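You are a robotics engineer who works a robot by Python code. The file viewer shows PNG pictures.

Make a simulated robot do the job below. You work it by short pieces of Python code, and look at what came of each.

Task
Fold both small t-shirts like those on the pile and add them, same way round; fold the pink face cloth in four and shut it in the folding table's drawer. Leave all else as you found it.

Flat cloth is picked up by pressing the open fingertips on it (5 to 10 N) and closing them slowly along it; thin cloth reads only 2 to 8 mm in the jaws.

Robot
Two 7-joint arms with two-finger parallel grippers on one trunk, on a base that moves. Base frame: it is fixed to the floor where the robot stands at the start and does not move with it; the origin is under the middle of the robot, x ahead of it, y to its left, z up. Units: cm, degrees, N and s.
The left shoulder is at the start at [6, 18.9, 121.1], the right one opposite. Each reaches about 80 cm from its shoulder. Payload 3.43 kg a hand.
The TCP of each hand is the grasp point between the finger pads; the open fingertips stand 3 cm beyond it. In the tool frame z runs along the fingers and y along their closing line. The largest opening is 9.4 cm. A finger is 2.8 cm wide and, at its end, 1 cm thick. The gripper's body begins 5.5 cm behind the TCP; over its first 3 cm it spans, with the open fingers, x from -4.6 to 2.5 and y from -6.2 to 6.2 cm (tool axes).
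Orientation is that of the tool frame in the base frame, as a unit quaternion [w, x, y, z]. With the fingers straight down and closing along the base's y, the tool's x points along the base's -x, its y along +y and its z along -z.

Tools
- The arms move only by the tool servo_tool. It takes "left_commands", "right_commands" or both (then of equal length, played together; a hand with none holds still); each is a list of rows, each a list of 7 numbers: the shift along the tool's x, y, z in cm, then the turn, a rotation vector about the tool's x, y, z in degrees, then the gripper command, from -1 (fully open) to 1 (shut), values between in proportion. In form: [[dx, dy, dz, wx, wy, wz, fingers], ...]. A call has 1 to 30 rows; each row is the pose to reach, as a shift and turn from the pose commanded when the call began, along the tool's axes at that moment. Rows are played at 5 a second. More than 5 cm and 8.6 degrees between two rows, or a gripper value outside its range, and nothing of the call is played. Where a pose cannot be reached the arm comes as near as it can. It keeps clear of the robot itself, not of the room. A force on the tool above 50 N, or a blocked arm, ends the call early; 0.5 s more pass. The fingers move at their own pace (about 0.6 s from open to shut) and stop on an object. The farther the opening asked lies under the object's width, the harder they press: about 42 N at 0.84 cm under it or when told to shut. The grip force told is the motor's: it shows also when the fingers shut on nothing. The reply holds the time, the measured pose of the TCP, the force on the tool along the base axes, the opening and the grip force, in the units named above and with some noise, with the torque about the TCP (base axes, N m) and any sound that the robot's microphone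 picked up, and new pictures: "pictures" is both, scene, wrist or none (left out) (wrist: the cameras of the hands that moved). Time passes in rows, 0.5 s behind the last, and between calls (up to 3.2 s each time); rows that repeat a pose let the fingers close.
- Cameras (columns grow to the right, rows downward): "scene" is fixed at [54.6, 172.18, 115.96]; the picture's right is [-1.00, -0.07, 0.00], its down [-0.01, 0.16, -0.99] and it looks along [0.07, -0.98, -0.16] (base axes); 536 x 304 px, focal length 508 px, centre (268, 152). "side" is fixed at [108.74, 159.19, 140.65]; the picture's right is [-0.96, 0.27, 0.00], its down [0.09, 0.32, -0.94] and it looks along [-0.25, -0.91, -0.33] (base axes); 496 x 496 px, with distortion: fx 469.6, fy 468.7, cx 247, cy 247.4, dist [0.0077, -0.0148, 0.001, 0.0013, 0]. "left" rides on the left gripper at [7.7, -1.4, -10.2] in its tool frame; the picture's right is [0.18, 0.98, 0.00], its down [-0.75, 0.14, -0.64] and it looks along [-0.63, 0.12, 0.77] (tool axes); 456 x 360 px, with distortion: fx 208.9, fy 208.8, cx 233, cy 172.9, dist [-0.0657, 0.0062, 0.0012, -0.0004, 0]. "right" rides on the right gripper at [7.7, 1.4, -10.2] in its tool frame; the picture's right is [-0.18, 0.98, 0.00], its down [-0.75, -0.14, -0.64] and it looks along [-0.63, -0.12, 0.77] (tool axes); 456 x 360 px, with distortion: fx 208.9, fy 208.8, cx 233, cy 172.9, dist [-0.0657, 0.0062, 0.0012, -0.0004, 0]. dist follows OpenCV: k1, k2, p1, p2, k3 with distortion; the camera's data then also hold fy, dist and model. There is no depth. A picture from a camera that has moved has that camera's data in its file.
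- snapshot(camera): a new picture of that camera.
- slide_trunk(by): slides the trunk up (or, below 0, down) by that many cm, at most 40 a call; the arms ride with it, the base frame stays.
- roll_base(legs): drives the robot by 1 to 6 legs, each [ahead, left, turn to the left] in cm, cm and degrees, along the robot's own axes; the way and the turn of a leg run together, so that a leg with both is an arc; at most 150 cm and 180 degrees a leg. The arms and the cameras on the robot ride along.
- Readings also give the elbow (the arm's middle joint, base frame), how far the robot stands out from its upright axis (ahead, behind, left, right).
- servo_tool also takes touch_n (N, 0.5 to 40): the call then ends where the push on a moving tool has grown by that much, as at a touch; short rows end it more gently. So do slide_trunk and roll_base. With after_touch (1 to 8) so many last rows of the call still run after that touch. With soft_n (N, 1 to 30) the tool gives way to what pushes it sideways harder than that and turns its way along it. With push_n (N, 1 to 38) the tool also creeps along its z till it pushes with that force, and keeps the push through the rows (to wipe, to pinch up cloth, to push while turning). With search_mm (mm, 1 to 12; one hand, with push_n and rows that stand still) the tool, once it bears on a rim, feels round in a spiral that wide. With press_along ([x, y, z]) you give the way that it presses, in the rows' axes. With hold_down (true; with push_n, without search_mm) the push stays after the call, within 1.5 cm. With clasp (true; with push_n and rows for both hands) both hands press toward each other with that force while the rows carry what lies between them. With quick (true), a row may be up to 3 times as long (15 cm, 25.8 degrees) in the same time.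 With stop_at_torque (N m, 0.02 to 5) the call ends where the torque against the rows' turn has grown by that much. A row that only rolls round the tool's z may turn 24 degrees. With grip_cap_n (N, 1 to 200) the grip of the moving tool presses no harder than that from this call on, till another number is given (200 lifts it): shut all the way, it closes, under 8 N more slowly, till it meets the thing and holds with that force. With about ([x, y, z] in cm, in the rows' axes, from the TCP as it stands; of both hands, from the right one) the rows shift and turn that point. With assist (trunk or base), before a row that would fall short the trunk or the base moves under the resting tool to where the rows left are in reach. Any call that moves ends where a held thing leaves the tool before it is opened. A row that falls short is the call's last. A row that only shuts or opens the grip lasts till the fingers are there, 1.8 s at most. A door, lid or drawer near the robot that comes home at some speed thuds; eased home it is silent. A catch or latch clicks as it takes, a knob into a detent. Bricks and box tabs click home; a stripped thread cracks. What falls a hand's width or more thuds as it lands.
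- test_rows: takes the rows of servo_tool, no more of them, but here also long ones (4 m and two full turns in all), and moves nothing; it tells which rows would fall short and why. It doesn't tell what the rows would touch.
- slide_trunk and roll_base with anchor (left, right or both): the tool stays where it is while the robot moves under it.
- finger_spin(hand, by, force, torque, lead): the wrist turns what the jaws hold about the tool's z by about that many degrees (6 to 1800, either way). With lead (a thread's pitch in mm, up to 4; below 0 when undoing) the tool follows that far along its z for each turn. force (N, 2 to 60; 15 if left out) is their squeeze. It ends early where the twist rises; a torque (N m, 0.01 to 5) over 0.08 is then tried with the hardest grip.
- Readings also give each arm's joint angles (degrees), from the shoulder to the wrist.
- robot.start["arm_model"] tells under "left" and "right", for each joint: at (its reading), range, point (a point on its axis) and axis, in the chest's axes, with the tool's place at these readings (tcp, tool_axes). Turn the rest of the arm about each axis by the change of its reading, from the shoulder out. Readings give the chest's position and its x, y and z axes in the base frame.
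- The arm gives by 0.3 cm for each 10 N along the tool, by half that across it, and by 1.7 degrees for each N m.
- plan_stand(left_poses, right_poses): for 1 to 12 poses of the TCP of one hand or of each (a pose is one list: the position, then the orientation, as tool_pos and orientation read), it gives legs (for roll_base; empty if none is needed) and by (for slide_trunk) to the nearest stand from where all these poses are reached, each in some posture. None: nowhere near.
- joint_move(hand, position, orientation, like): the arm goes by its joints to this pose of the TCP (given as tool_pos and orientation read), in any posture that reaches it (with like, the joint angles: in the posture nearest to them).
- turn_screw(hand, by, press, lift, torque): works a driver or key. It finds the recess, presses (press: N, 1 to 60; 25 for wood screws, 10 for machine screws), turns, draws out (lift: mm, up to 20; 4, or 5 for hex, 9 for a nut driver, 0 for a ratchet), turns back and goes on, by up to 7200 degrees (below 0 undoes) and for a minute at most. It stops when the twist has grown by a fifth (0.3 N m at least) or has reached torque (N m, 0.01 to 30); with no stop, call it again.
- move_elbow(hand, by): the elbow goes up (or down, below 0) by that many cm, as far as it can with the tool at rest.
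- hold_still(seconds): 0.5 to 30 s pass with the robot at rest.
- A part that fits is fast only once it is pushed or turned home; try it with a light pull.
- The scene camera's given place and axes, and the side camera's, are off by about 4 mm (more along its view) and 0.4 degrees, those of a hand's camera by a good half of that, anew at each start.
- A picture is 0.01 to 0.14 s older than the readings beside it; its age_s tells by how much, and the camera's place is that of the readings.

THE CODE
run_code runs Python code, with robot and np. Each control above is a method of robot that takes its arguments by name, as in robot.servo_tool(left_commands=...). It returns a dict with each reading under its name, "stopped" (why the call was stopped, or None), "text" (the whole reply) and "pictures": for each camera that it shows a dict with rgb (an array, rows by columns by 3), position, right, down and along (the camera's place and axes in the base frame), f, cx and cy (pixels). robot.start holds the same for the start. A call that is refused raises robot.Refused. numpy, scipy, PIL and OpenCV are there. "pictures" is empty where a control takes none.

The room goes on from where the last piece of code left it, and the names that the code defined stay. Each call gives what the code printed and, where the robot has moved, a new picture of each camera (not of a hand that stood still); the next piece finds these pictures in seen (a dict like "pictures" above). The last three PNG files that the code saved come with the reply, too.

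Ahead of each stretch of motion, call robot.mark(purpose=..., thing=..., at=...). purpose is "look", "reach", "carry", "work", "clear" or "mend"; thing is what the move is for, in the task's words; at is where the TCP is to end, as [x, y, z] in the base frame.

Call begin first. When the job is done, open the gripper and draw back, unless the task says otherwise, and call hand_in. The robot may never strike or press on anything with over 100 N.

Request:
begin()

```text
The code runs in /workdir/runs/start0.
time: 0.0
left_tool_pos: [43.86, 16.34, 102.66]
left_orientation: [0.003, 0.002, 1.0, 0.001]
left_ft_force: [0.0, 0.0, 0.0]
left_ft_torque: [0.0, 0.0, 0.0]
left_finger_gap: 9.41
left_grip_force: 0.1
left_joint angles: [-3.9, 24.5, 20.5, 102.8, -0.2, 31.8, 3.9]
left_elbow: [26.2, 17.51, 144.3]
right_tool_pos: [31.11, -16.03, 97.35]
right_orientation: [-0.001, 0.003, 1.0, 0.0]
right_ft_force: [0.0, 0.0, 0.0]
right_ft_torque: [0.0, 0.0, 0.0]
right_finger_gap: 9.41
right_grip_force: 0.0
right_joint angles: [-6.6, 17.0, 30.5, 126.1, 0.0, 6.4, 7.0]
right_elbow: [24.6, -16.7, 144.4]
trunk travel left (down, up): [-78.3, 20.7]
robot x, y, heading: [-0.16, -0.0, 0.0]
stands out: [48.0, 23.0, 26.0, 26.0]
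chest position: [0.17, 0.0, 121.05]
chest axes: [[1.0, 0.0, -0.0015], [0.0, 1.0, 0.0], [0.0015, 0.0, 1.0]]
at 0 s; pictures: scene, right, left, side
```

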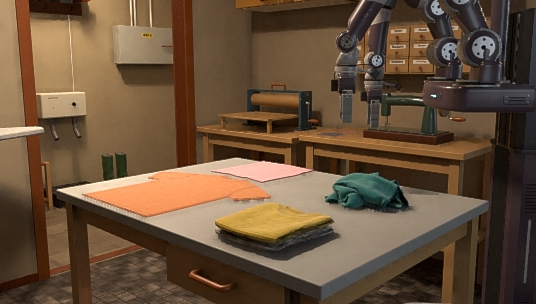

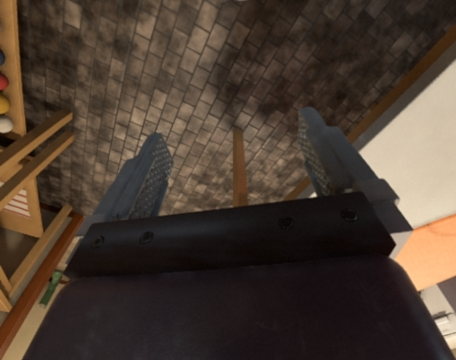

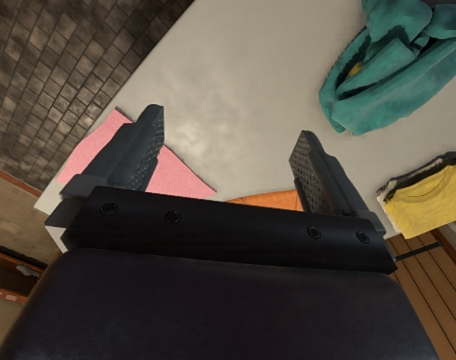

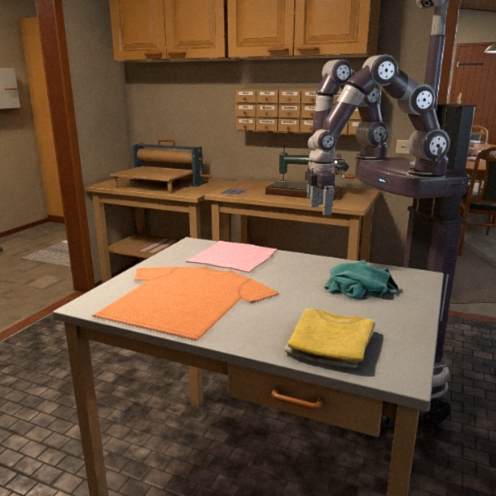

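```python
import numpy as np, cv2
from PIL import Image
print(robot.start.keys())
for k,v in robot.start['pictures'].items():
    print(k, {a:(b if a!='rgb' else b.shape) for a,b in v.items()})
print(robot.start['arm_model'])
P=robot.start['pictures']
def up(img, box, s, name):
    x0,y0,x1,y1=box
    im=Image.fromarray(img[y0:y1,x0:x1]).resize(((x1-x0)*s,(y1-y0)*s),Image.BICUBIC); im.save(name)
up(P['side']['rgb'],(40,220,460,460),3,'a.png')
up(P['scene']['rgb'],(40,140,500,304),3,'b.png')
up(P['left']['rgb'],(0,0,456,360),3,'c.png')
```

```text
dict_keys(['stopped', 'text', 'time', 'left_tool_pos', 'left_orientation', 'left_ft_force', 'left_ft_torque', 'left_finger_gap', 'left_grip_force', 'left_joint angles', 'left_elbow', 'right_tool_pos', 'right_orientation', 'right_ft_force', 'right_ft_torque', 'right_finger_gap', 'right_grip_force', 'right_joint angles', 'right_elbow', 'trunk travel left (down, up)', 'robot x, y, heading', 'stands out', 'chest position', 'chest axes', 'pictures', 'arm_model'])
scene {'position': array([ 54.6 , 172.18, 115.96]), 'right': array([-0.9973, -0.0741,  0.    ]), 'down': array([-0.012 ,  0.1615, -0.9868]), 'along': array([ 0.0731, -0.9841, -0.162 ]), 'f': 507.6, 'cx': 268.0, 'cy': 152.0, 'age_s': 0.038, 'rgb': (304, 536, 3)}
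right {'position': array([ 23.51, -14.41, 107.55]), 'right': array([1.903e-01, 9.817e-01, 6.000e-04]), 'down': array([ 0.754 , -0.1465,  0.6403]), 'along': array([ 0.6287, -0.1213, -0.7681]), 'f': 208.9, 'cx': 233.0, 'cy': 172.9, 'fy': 208.8, 'dist': array([-0.0657,  0.0062,  0.0012, -0.0004,  0.    ]), 'model': 'radial', 'age_s': 0.036, 'rgb': (360, 456, 3)}
left {'position': array([ 36.15,  15.05, 112.81]), 'right': array([-0.182 ,  0.9833,  0.0013]), 'down': array([0.7502, 0.1381, 0.6466]), 'along': array([ 0.6357,  0.1187, -0.7628]), 'f': 208.9, 'cx': 233.0, 'cy': 172.9, 'fy': 208.8, 'dist': array([-0.0657,  0.0062,  0.0012, -0.0004,  0.    ]), 'model': 'radial', 'age_s': 0.025, 'rgb': (360, 456, 3)}
side {'position': array([108.74, 159.19, 140.65]), 'right': array([-0.9637,  0.2669,  0.    ]), 'down': array([ 0.0894,  0.3227, -0.9423]), 'along': array([-0.2515, -0.9081, -0.3348]), 'f': 469.6, 'cx': 247.0, 'cy': 247.4, 'fy': 468.7, 'dist': array([ 0.0077, -0.0148,  0.001 ,  0.0013,  0.    ]), 'model': 'radial', 'age_s': 0.042, 'rgb': (496, 496, 3)}
{'left': {'at': [-3.92, 24.52, 20.46, 102.82, -0.21, 31.76, 3.93], 'range': [[-129.0, 129.0], [-18.0, 155.0], [-26.0, 95.0], [2.0, 147.0], [-164.0, 164.0], [-115.0, 55.0], [-172.0, 172.0]], 'point': [[5.83, 18.88, -9.95], [5.82, 18.88, 0.05], [12.37, 18.43, 14.5], [26.0, 17.49, 23.3], [33.54, 16.98, 17.84], [43.34, 16.31, 2.29], [43.41, 16.32, -4.71]], 'axis': [[-0.0015, 0.0, 1.0], [0.0684, 0.9977, 0.0001], [0.0684, 0.9977, 0.0001], [0.0684, 0.9977, 0.0001], [-0.5329, 0.0364, 0.8454], [0.0715, 0.9974, 0.0021], [-0.0093, -0.0014, 1.0]], 'slides': [False, False, False, False, False, False, False], 'tcp': [43.53, 16.34, -18.21], 'tool_axes': [[-1.0, 0.003, -0.0092], [0.003, 1.0, 0.0015], [0.0093, 0.0014, -1.0]]}, 'right': {'at':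 [-6.56, 17.02, 30.47, 126.13, 0.0, 6.38, 6.98], 'range': [[-129.0, 129.0], [-18.0, 155.0], [-26.0, 95.0], [2.0, 147.0], [-164.0, 164.0], [-115.0, 55.0], [-172.0, 172.0]], 'point': [[5.83, -18.89, -9.95], [5.82, -18.89, 0.05], [10.41, -18.36, 15.24], [24.36, -16.75, 23.43], [28.75, -16.25, 15.22], [30.8, -16.01, -3.06], [30.81, -16.01, -10.06]], 'axis': [[0.0015, 0.0, -1.0], [-0.1143, 0.9935, -0.0001], [-0.1143, 0.9935, -0.0001], [-0.1143, 0.9935, -0.0001], [0.1118, 0.0127, -0.9936], [-0.1143, 0.9934, -0.0001], [0.0013, 0.0, -1.0]], 'slides': [False, False, False, False, False, False, False], 'tcp': [30.83, -16.01, -23.56], 'tool_axes': [[-1.0, 0.0073, -0.0013], [0.0073, 1.0, 0.0], [0.0013, 0.0, -1.0]]}}
at 0 s; pictures: a.png, b.png, c.png
```

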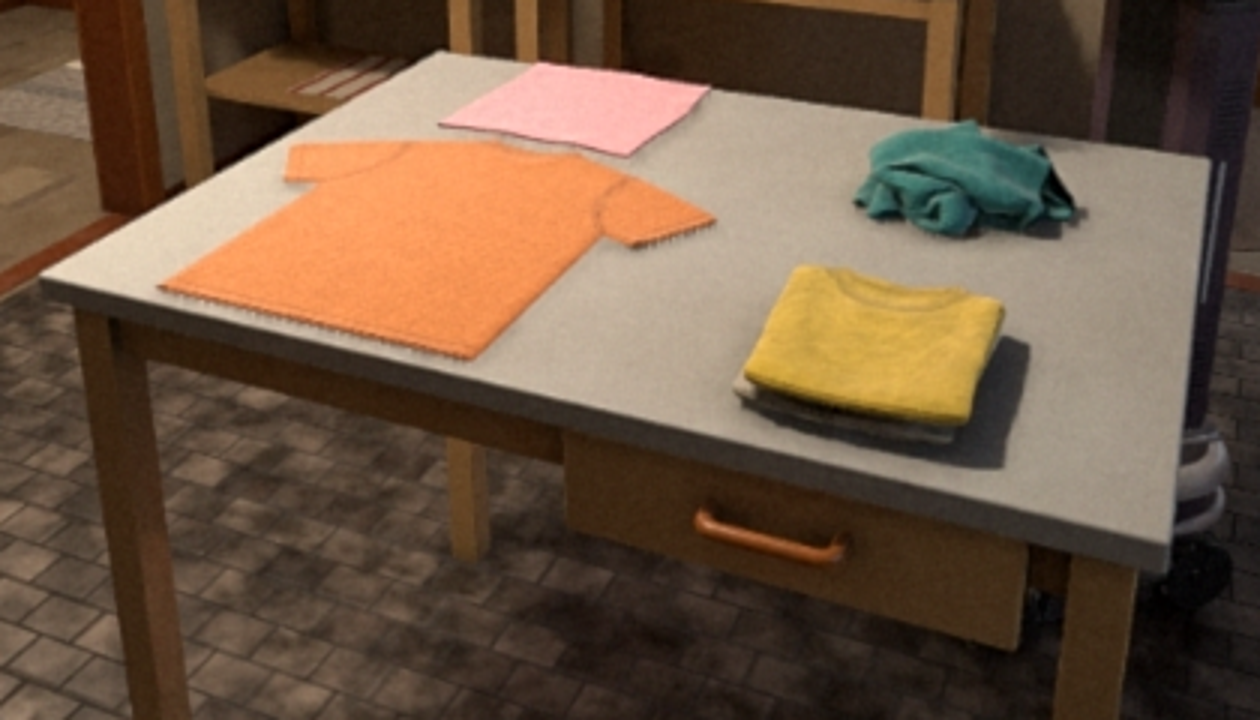

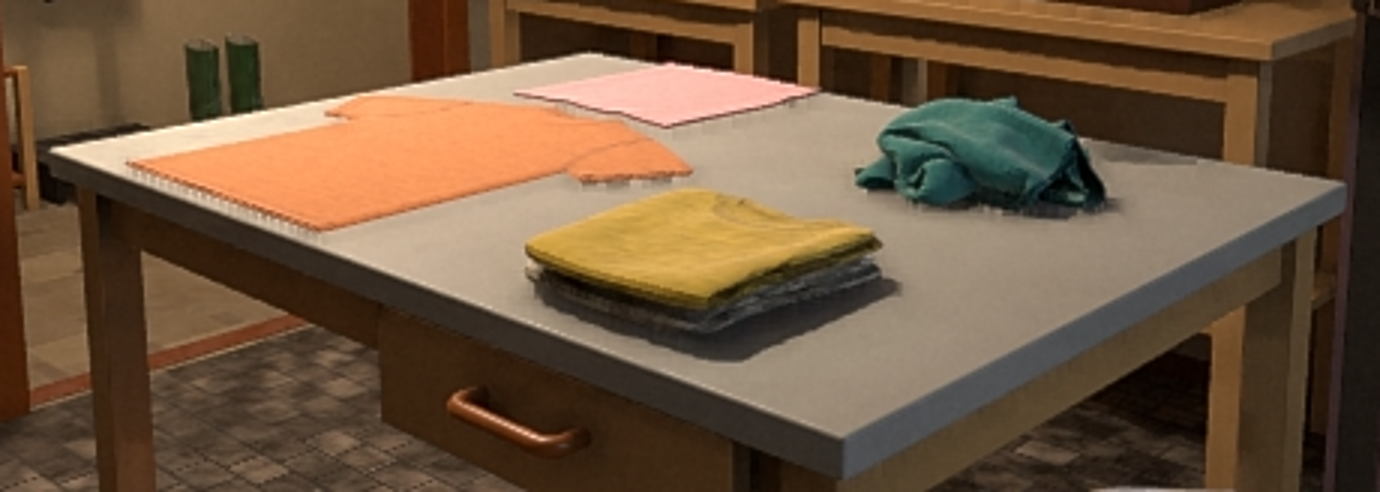

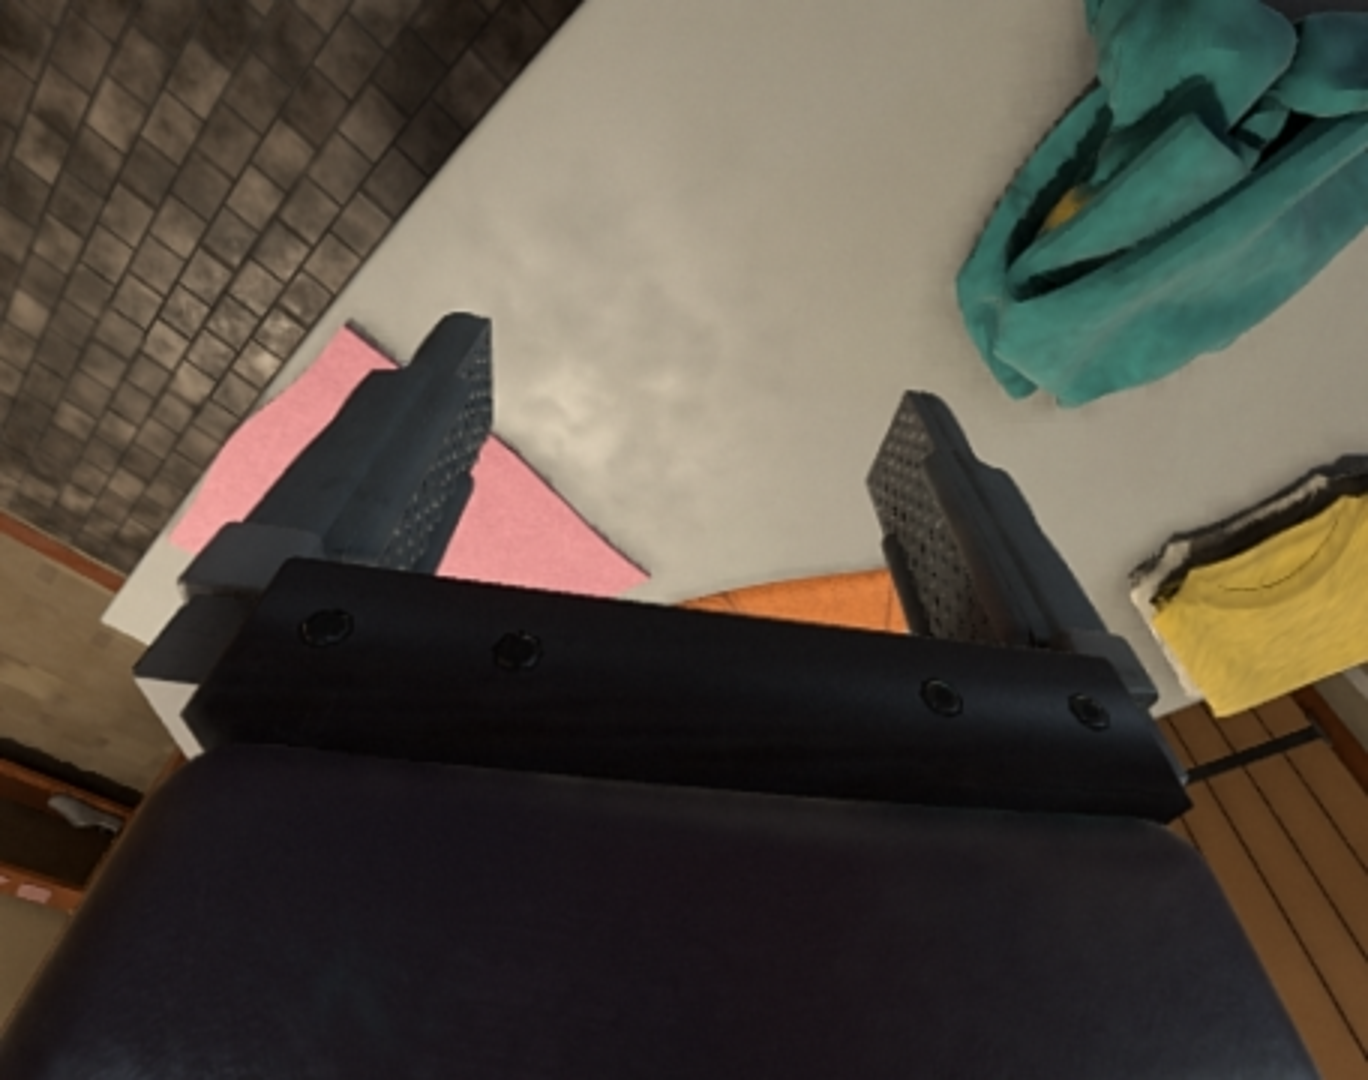

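```python
def Kd(c):
    K=np.array([[c['f'],0,c['cx']],[0,c.get('fy',c['f']),c['cy']],[0,0,1.]])
    d=np.array(c.get('dist',np.zeros(5)),float)
    return K,d
def Rc(c): return np.array([c['right'],c['down'],c['along']],float)
def ray(c,u,v):
    K,d=Kd(c)
    p=cv2.undistortPointsIter(np.array([[[u,v]]],float),K,d,None,None,(3,50,1e-9))[0,0]
    r=Rc(c).T@np.array([p[0],p[1],1.]); return r/np.linalg.norm(r)
def onz(c,u,v,z):
    r=ray(c,u,v); o=np.array(c['position']); return o+r*(z-o[2])/r[2]
def proj(c,p):
    K,d=Kd(c); p=np.atleast_2d(np.array(p,float)); q=(p-np.array(c['position']))@Rc(c).T
    x=q[:,0]/q[:,2]; y=q[:,1]/q[:,2]; r2=x*x+y*y
    rad=1+d[0]*r2+d[1]*r2**2+d[4]*r2**3
    xd=x*rad+2*d[2]*x*y+d[3]*(r2+2*x*x); yd=y*rad+d[2]*(r2+2*y*y)+2*d[3]*x*y
    return np.stack([K[0,0]*xd+K[0,2],K[1,1]*yd+K[1,2]],1)
def tri(obs):
    A=np.zeros((3,3));b=np.zeros(3)
    for c,u,v in obs:
        r=ray(c,u,v);M=np.eye(3)-np.outer(r,r);A+=M;b+=M@np.array(c['position'])
    p=np.linalg.solve(A,b)
    return p,[np.round(proj(c,p)[0]-[u,v],1) for c,u,v in obs]
S,C,L=P['side'],P['scene'],P['left']
sa=lambda x,y:(S,40+(x+.5)/3-.5,220+(y+.5)/3-.5)
sb=lambda x,y:(C,40+(x+.5)/3-.5,140+(y+.5)/3-.5)
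sc=lambda x,y:(L,(x+.5)/3-.5,(y+.5)/3-.5)
pts={'T far-left(drawer side)':[sa(41,277),sb(49,150)],
'T near drawer':[sa(1168,545),sb(843,438)],
'T robot':[sa(1210,158),sb(1346,183)],
'T pink':[sa(441,51),sb(597,53),sc(103,622)],
'hemA':[sa(160,286),sb(126,162)],'hemB':[sa(473,358),sb(323,229)],
'slv':[sa(717,219),sb(693,173)],'slv2':[sa(633,246),sb(580,181)],
'pink1':[sa(628,155),sb(668,126),sc(650,576)],'pink2':[sa(711,88),sb(820,91),sc(346,324)],'pink3':[sa(440,124),sb(514,94)],'pink4':[sa(538,63),sb(672,63),sc(170,541)],
'hL':[sa(703,520),sb(457,404)],'hR':[sa(836,553),sb(570,443)],
'yel1':[sa(745,372),sb(526,250)],'yel2':[sa(968,420),sb(706,302)],'yel3':[sa(1003,303),sb(878,235)],'yel4':[sa(797,267),sb(685,189),sc(1160,610)],
'dr1':[sa(565,432),sb(381,308)]}
for k,o in pts.items():
    p,e=tri(o);print(k,np.round(p,1),e)
```

```text
T far-left(drawer side) [129.4  29.3  79.5] [array([ 1.4, -2.8]), array([-1.8,  2.4])]
T near drawer [52.  92.6 80.1] [array([ 0.8, -2.7]), array([-1.6,  3.1])]
T robot [ 5.5 35.3 80.2] [array([ 1. , -1.9]), array([-1.3,  2.3])]
T pink [ 82.5 -27.   80.3] [array([ 1.9, -2.6]), array([-3.1,  1.4]), array([ 0.4, -2.3])]
hemA [118.4  35.8  80.2] [array([ 1.1, -2.5]), array([-1.6,  2.2])]
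hemB [92.9 56.2 80.2] [array([ 1.1, -2.7]), array([-1.7,  2.6])]
slv [64.3 35.9 80.2] [array([ 0.8, -2.1]), array([-1.2,  2.2])]
slv2 [74.3 39.7 80.3] [array([ 0.9, -2.1]), array([-1.2,  2.2])]
pink1 [68.5 17.5 80.5] [array([ 0.9, -2.4]), array([-2. ,  1.6]), array([ 0.5, -1.6])]
pink2 [52.3 -1.2 80.6] [array([ 0.5, -2.3]), array([-1.5,  1.8]), array([ 0.9, -1.9])]
pink3 [87.4  1.9 80.3] [array([ 0.9, -2. ]), array([-1.1,  2. ])]
pink4 [ 71.2 -17.   80.8] [array([ 1.2, -2.6]), array([-2.2,  1.8]), array([ 0.6, -1.8])]
hL [78.2 72.9 73. ] [array([ 0.7, -2.2]), array([-1.3,  2.2])]
hR [69.5 78.6 72.7] [array([ 1. , -3.4]), array([-2. ,  3.5])]
yel1 [73.8 69.4 83.2] [array([ 0.7, -1.9]), array([-1.1,  2. ])]
yel2 [60.4 80.  83.3] [array([ 0.8, -2.4]), array([-1.4,  2.5])]
yel3 [48.8 64.9 83.4] [array([ 0.9, -2.1]), array([-1.3,  2.4])]
yel4 [63.3 54.4 83.6] [array([ 0.7, -1.9]), array([0. , 2.8]), array([-0.4,  1.5])]
dr1 [86.5 62.5 75.9] [array([ 1.1, -2.9]), array([-1.8,  2.8])]
at 0 s; pictures: none, as the robot has not moved
```

```python
import time
def snap(cam,n=1):
    acc=None
    for i in range(n):
        r=robot.snapshot(camera=cam); c=r['pictures'][cam]
        acc=c['rgb'].astype(float) if acc is None else acc+c['rgb']
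    c=dict(c); c['rgb']=(acc/n).round().astype(np.uint8); return c
t=time.time()
S0=snap('side',6);C0=snap('scene',6);L0=snap('left',4);R0=snap('right',2)
print(time.time()-t)
r=robot.snapshot(camera='side');print(r['text'])
up(S0['rgb'],(0,0,496,496),3,'a.png')
up(C0['rgb'],(0,0,536,304),3,'b.png')
up(S0['rgb'],(80,230,300,350),6,'c.png')
```

```text
4.186691522598267
taken
at 0 s; pictures: a.png, b.png, c.png
```

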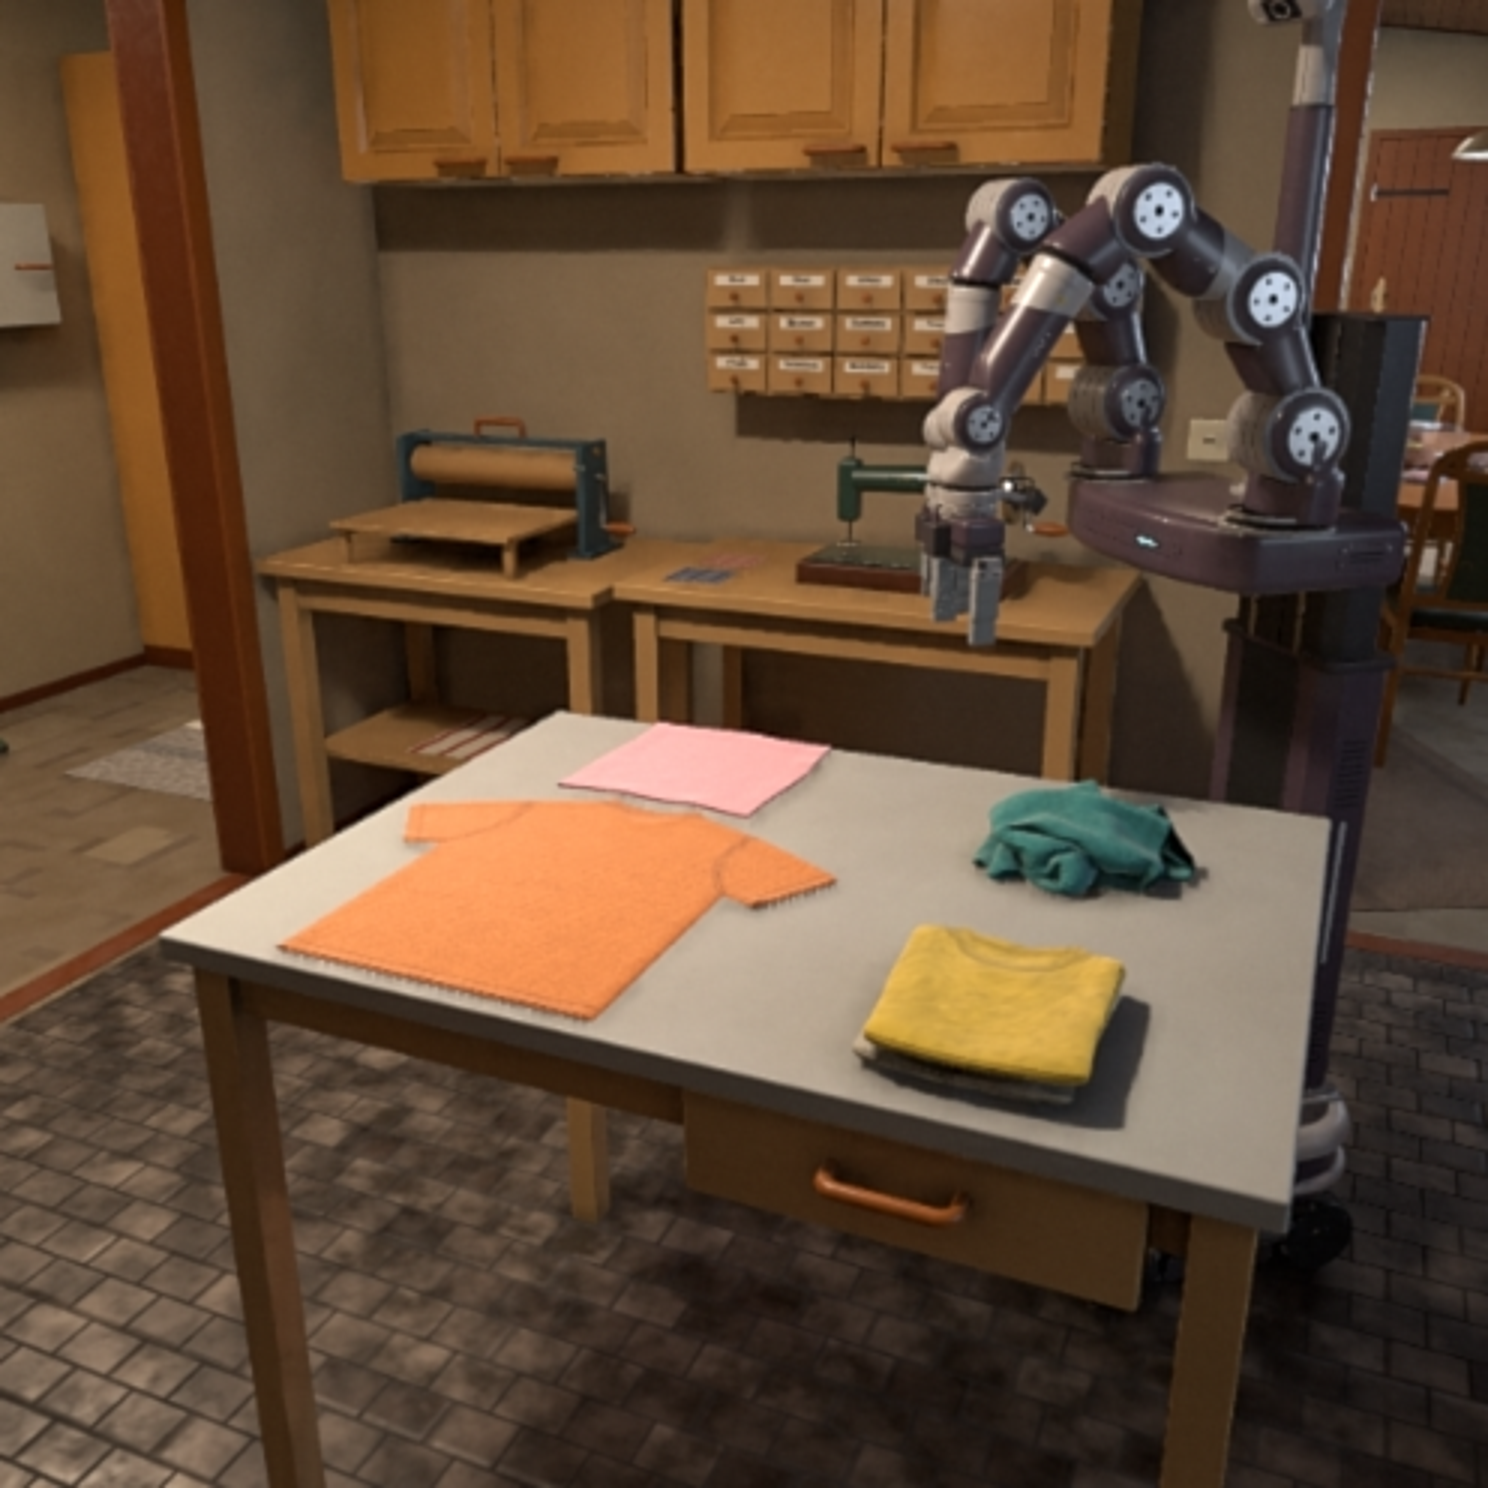

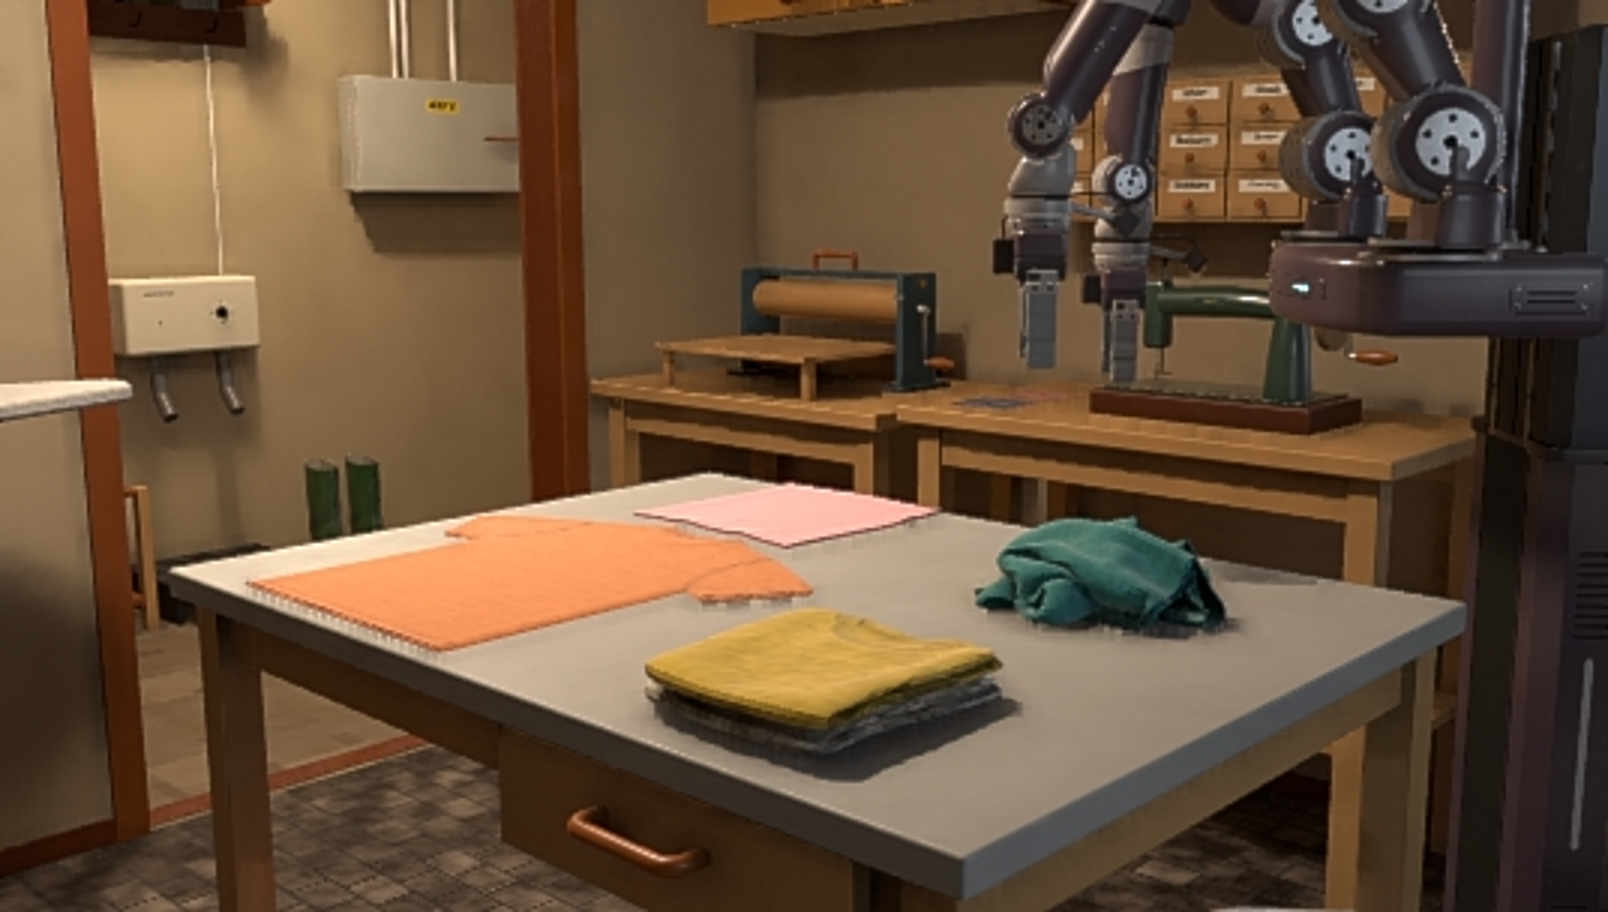

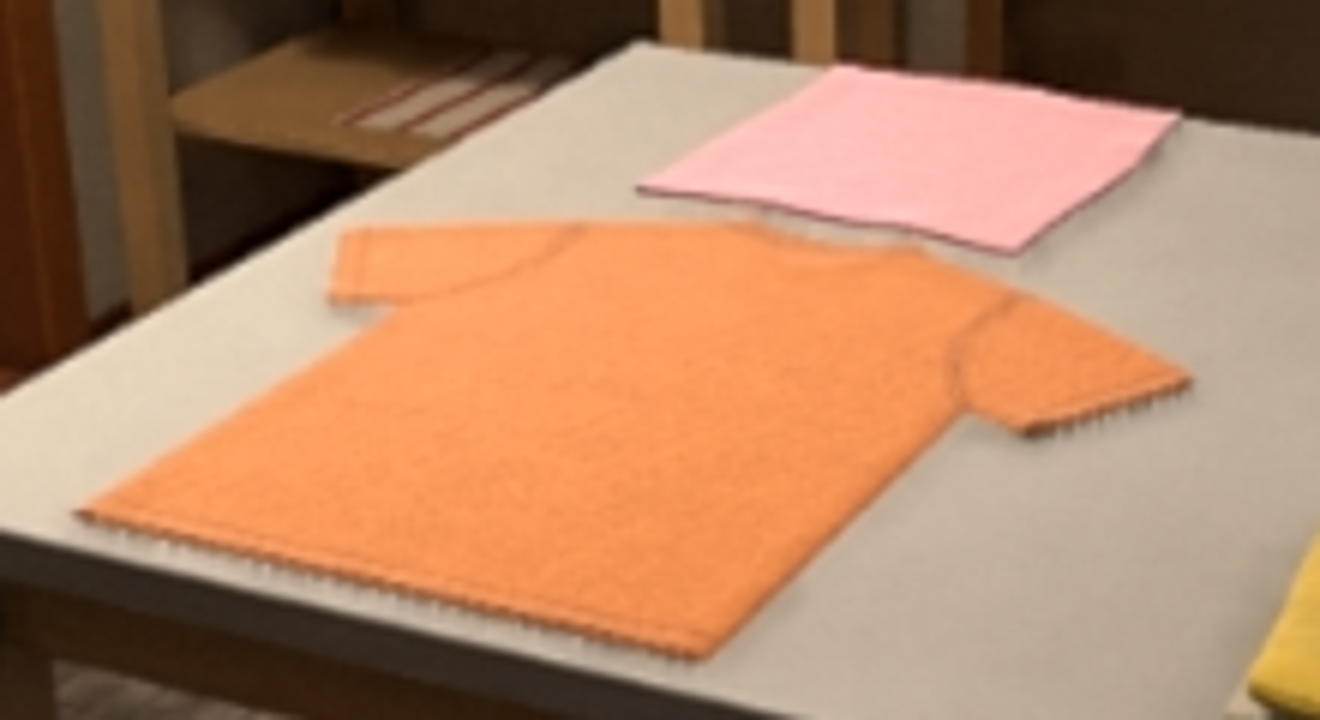

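```python
from scipy.optimize import least_squares
from scipy.spatial.transform import Rotation as Rot
def adj(c,x):
    c=dict(c); R=Rot.from_rotvec(np.radians(x[3:6])).as_matrix()
    c['position']=np.array(c['position'])+x[:3]
    M=Rc(c); U,_,Vt=np.linalg.svd(M); M=U@Vt
    c['right'],c['down'],c['along']=(R@M.T).T
    return c
s3=lambda x,y:(S,(x+.5)/3-.5,(y+.5)/3-.5)
c3=lambda x,y:(C,(x+.5)/3-.5,(y+.5)/3-.5)
pts2=dict(pts)
pts2.update({'handle press':[s3(500,421),c3(835,255)],'crank':[s3(1050,528),c3(1374,358)],'bench corner':[s3(258,566),c3(590,382)],'bench c2':[s3(1092,635),c3(1392,467)],'lsh':[s3(1315,438),c3(1452,142)],'lwr':[s3(984,424),c3(1039,123)],'ltip':[s3(981,644),c3(1041,368)]})
names=list(pts2); cams={id(S):0,id(C):1,id(L):2}; base=[S,C,L]
X0=np.concatenate([np.zeros(18)]+[tri(pts2[k])[0] for k in names]+[[80.]])
flat=['T far-left(drawer side)','T near drawer','T robot','T pink']
def res(X):
    cs=[adj(base[i],X[6*i:6*i+6]) for i in range(3)]
    r=[]
    for i in range(3):
        s=[1,1,.6][i]
        r+=list(X[6*i:6*i+3]/(0.35*s))+list(X[6*i+3:6*i+6]/(0.3*s))
    pp={k:X[18+3*j:21+3*j] for j,k in enumerate(names)}
    for k in names:
        for c,u,v in pts2[k]:
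            r+=list((proj(cs[cams[id(c)]],pp[k])[0]-[u,v])/0.6)
    for k in flat: r.append((pp[k][2]-X[-1])/0.05)
    A,B,Cc,D=[pp[k] for k in flat]
    r+=list((A-B+Cc-D)[:2]/0.2); r.append(np.dot(A-B,B-Cc)/100/0.2)
    # left finger tip outer face
    r+=list((pp['ltip']-np.array([43.9,16.34+5.5,99.66]))/np.array([.4,.6,.4]))
    return np.array(r)
sol=least_squares(res,X0,loss='soft_l1'); X=sol.x
print(np.round(X[:18].reshape(3,6),2),X[-1])
pp={k:X[18+3*j:21+3*j] for j,k in enumerate(names)}
ADJ={'side':X[:6],'scene':X[6:12]}
A,B,Cc,D=[pp[k] for k in flat]
uu=(A-B+D-Cc);uu[2]=0;uu/=np.linalg.norm(uu);vv=np.array([-uu[1],uu[0],0]);O=np.array([Cc[0],Cc[1],0])
RT=np.array([uu,vv,[0,0,1]])
def toT(p): return (np.array(p,float)-O)@RT.T
def toW(p): return np.array(p,float)@RT+O
print(O,uu,np.degrees(np.arctan2(vv[1],vv[0])))
for k in names: print(k,np.round(pp[k],1),np.round(toT(pp[k]),1))
print('robot',toT([0,0,0]))
from PIL import ImageDraw
def fix(c,name): return adj(c,ADJ[name]) if name in ADJ else c
def top(c,name=None,box=(-5,-5,105,80),z=80.3,s=12,grid=5,marks=None):
    u0,v0,u1,v1=box
    W=int((u1-u0)*s);H=int((v1-v0)*s)
    U,V=np.meshgrid(u0+(np.arange(W)+.5)/s,v1-(np.arange(H)+.5)/s)
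    p=toW(np.stack([U.ravel(),V.ravel(),np.full(U.size,z)],1))
    q=(p-np.array(c['position']))@Rc(c).T
    px=proj(c,p); bad=(q[:,2]<1)|(np.hypot(q[:,0],q[:,1])>2.0*q[:,2]); px[bad]=-10
    im=cv2.remap(c['rgb'],px[:,0].reshape(H,W).astype(np.float32),px[:,1].reshape(H,W).astype(np.float32),cv2.INTER_CUBIC)
    raw=im.copy()
    im=Image.fromarray(im);d=ImageDraw.Draw(im,'RGBA')
    if grid:
        for u in np.arange(np.ceil(u0/grid)*grid,u1,grid):
            x=(u-u0)*s;d.line([x,0,x,H],fill=(0,0,255,70 if u%10==0 else 30));d.text((x+2,2),str(int(u)),fill=(0,255,255,255))
        for v in np.arange(np.ceil(v0/grid)*grid,v1,grid):
            y=(v1-v)*s;d.line([0,y,W,y],fill=(0,0,255,70 if v%10==0 else 30));d.text((2,y+1),str(int(v)),fill=(0,255,255,255))
    for m in (marks or []):
        x=(m[0]-u0)*s;y=(v1-m[1])*s;d.ellipse([x-4,y-4,x+4,y+4],outline=(255,0,0,255),width=2)
    if name: im.save(name)
    return raw
_=top(fix(S0,'side'),'a.png');_=top(fix(C0,'scene'),'b.png');_=top(fix(S0,'side'),'c.png',box=(5,40,40,78),z=83.4,s=25)
```

```text
[[-0.06 -0.13  0.05 -0.26 -0.04  0.02]
 [-0.07  0.17 -0.06  0.18 -0.2   0.36]
 [ 0.15  0.   -0.02  0.28  0.01 -0.31]] 80.06148256362452
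[ 5.89324361 34.75698824  0.        ] [ 0.7787321  -0.62735661  0.        ] 51.1446336851141
T far-left(drawer side) [129.7  30.2  80.1] [99.3 74.1 80.1]
T near drawer [52.4 92.5 80.1] [-0.  74.1 80.1]
T robot [ 5.9 34.8 80.1] [ 0.   0.  80.1]
T pink [ 83.2 -27.6  80.1] [99.3 -0.  80.1]
hemA [118.8  36.5  80.6] [86.8 72.2 80.6]
hemB [93.3 56.5 80.5] [54.4 71.8 80.5]
slv [64.9 36.2 80.4] [45.  38.1 80.4]
slv2 [74.8 40.  80.5] [50.4 47.3 80.5]
pink1 [69.  17.4 80.6] [60.  26.1 80.6]
pink2 [52.8 -1.3 80.6] [59.1  1.3 80.6]
pink3 [88.   2.7 80.7] [84.1 26.5 80.7]
pink4 [ 71.7 -17.3  80.6] [83.9  0.7 80.6]
hL [78.6 73.1 73.1] [32.6 75.5 73.1]
hR [69.9 78.5 72.8] [22.4 74.2 72.8]
yel1 [74.2 69.5 83.3] [31.4 69.9 83.3]
yel2 [60.7 80.  83.4] [14.4 69.6 83.4]
yel3 [49.2 64.8 83.4] [14.9 50.6 83.4]
yel4 [63.8 54.5 83.7] [32.7 51.7 83.7]
dr1 [87.  62.7 76.1] [45.6 72.6 76.1]
handle press [  75.2 -166.7  104.5] [ 180.4 -113.4  104.5]
crank [-17.6 -80.2  90.8] [  53.9 -104.3   90.8]
bench corner [ 129.8 -160.6   76.3] [219.  -74.4  76.3]
bench c2 [-13.7 -54.5  77.1] [ 40.8 -81.8  77.1]
lsh [  6.5  24.7 121.2] [  6.8  -7.5 121.2]
lwr [ 44.   20.5 123.4] [ 38.7  12.8 123.4]
ltip [43.5 21.7 99.7] [37.5 13.5 99.7]
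robot [ 17.21576842 -30.76354774   0.        ]
at 0 s; pictures: a.png, b.png, c.png
```

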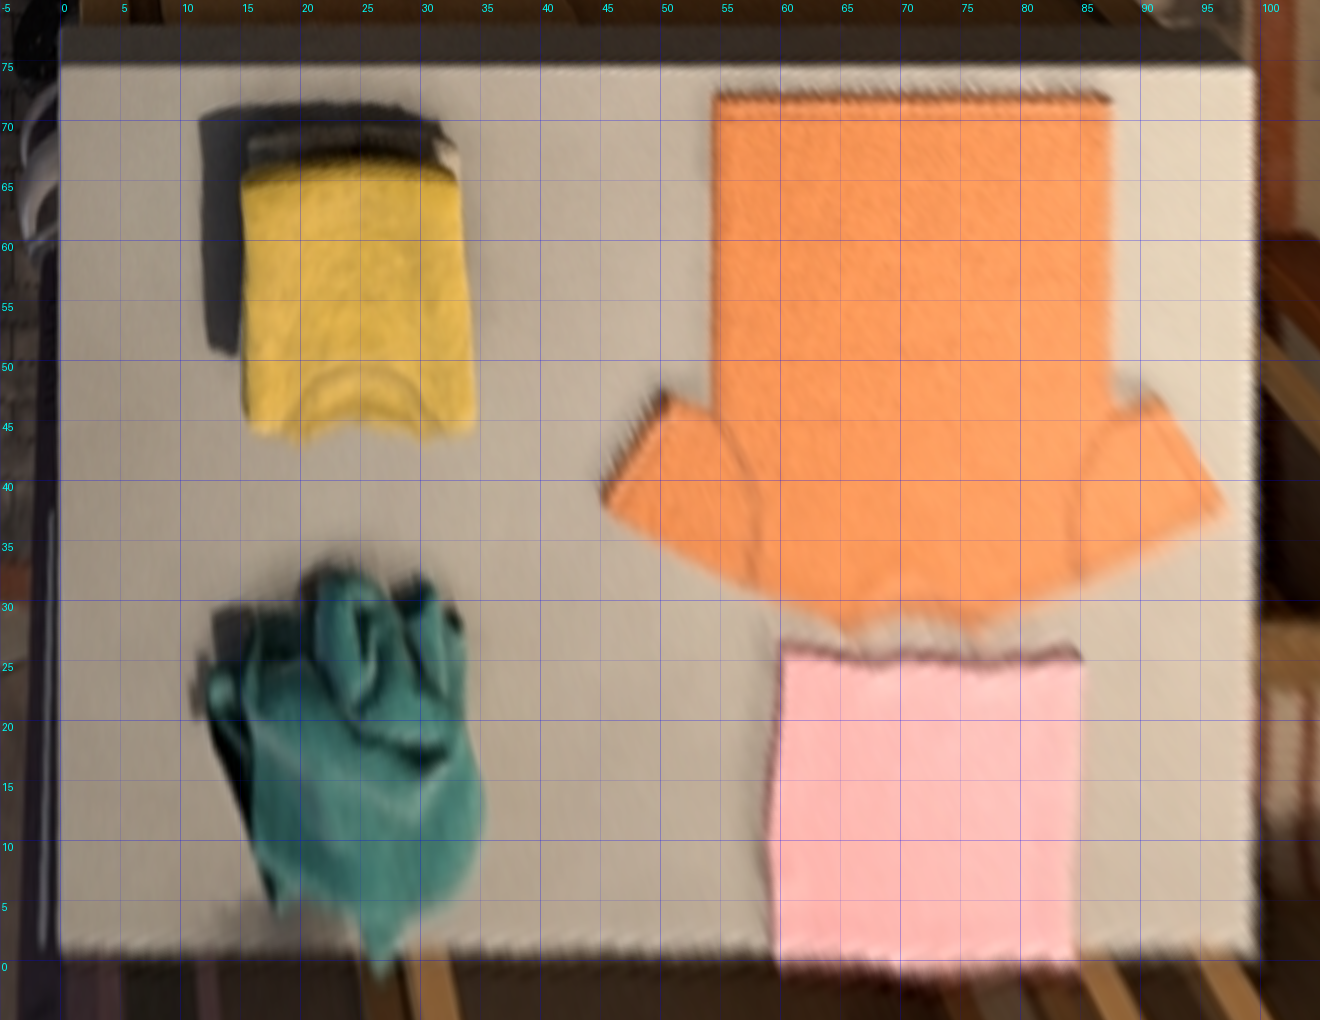

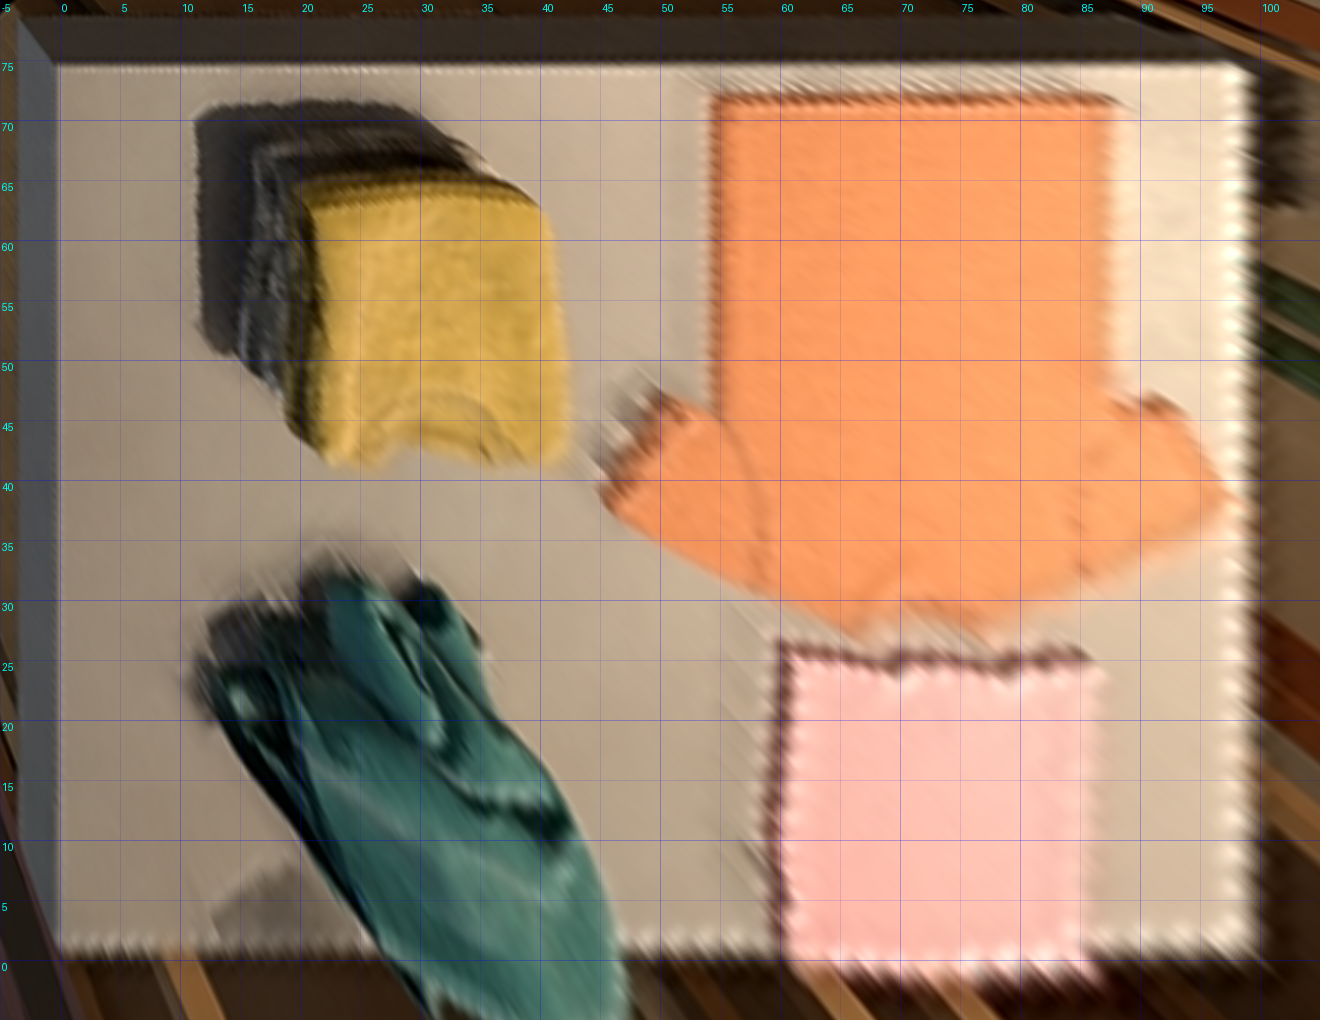

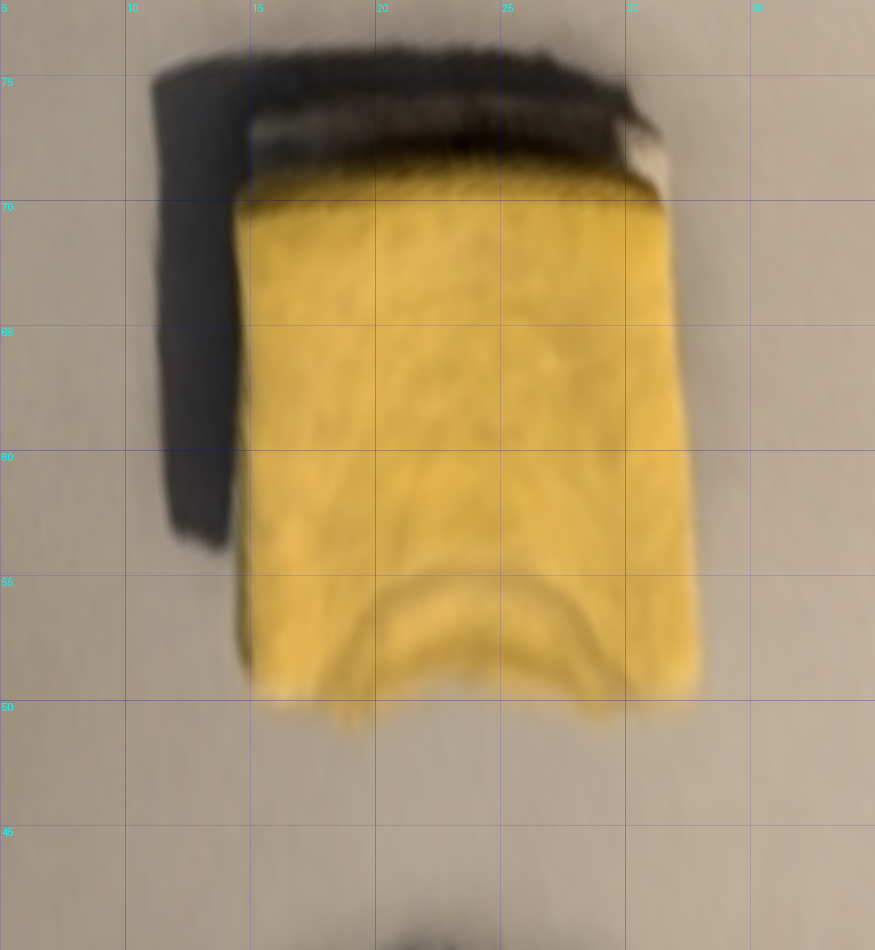

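```python
ims=[top(c,None,box=(-120,-140,240,220),z=0,s=2,grid=0) for c in (fix(S0,'side'),fix(C0,'scene'),L0,R0)]
def floorplot(ims,name,box=(-120,-140,240,220),s=2,rob=None):
    out=[]
    for im in ims:
        im=Image.fromarray(im);d=ImageDraw.Draw(im,'RGBA')
        f=lambda u,v:((u-box[0])*s,(box[3]-v)*s)
        for u in range(-200,300,50):
            d.line([f(u,box[1]),f(u,box[3])],fill=(0,255,255,80));d.text(f(u,box[3]),str(u))
            d.line([f(box[0],u),f(box[2],u)],fill=(0,255,255,80));d.text(f(box[0],u),str(u))
        d.rectangle([f(0,74.1),f(99.3,0)],outline=(255,0,0,255))
        if rob is not None: d.ellipse([f(rob[0]-26,rob[1]+26),f(rob[0]+26,rob[1]-26)],outline=(0,255,0,255))
        out.append(np.array(im))
    if len(out)==4: o=np.vstack([np.hstack(out[:2]),np.hstack(out[2:])])
    else: o=np.hstack(out)
    Image.fromarray(o).save(name)
floorplot(ims,'a.png',rob=(17.2,-30.8))
for z in (80,85,90,95): print(z,toT(onz(fix(C0,'scene'),43,128,z)))
up(L0['rgb'],(300,0,456,150),8,'b.png')
up(S0['rgb'],(380,150,496,450),5,'c.png')
```

```text
80 [261.2731333    9.44010511  80.        ]
85 [218.13816027  27.29709816  85.        ]
90 [175.00318723  45.15409121  90.        ]
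95 [131.8682142   63.01108426  95.        ]
at 0 s; pictures: a.png, b.png, c.png
```

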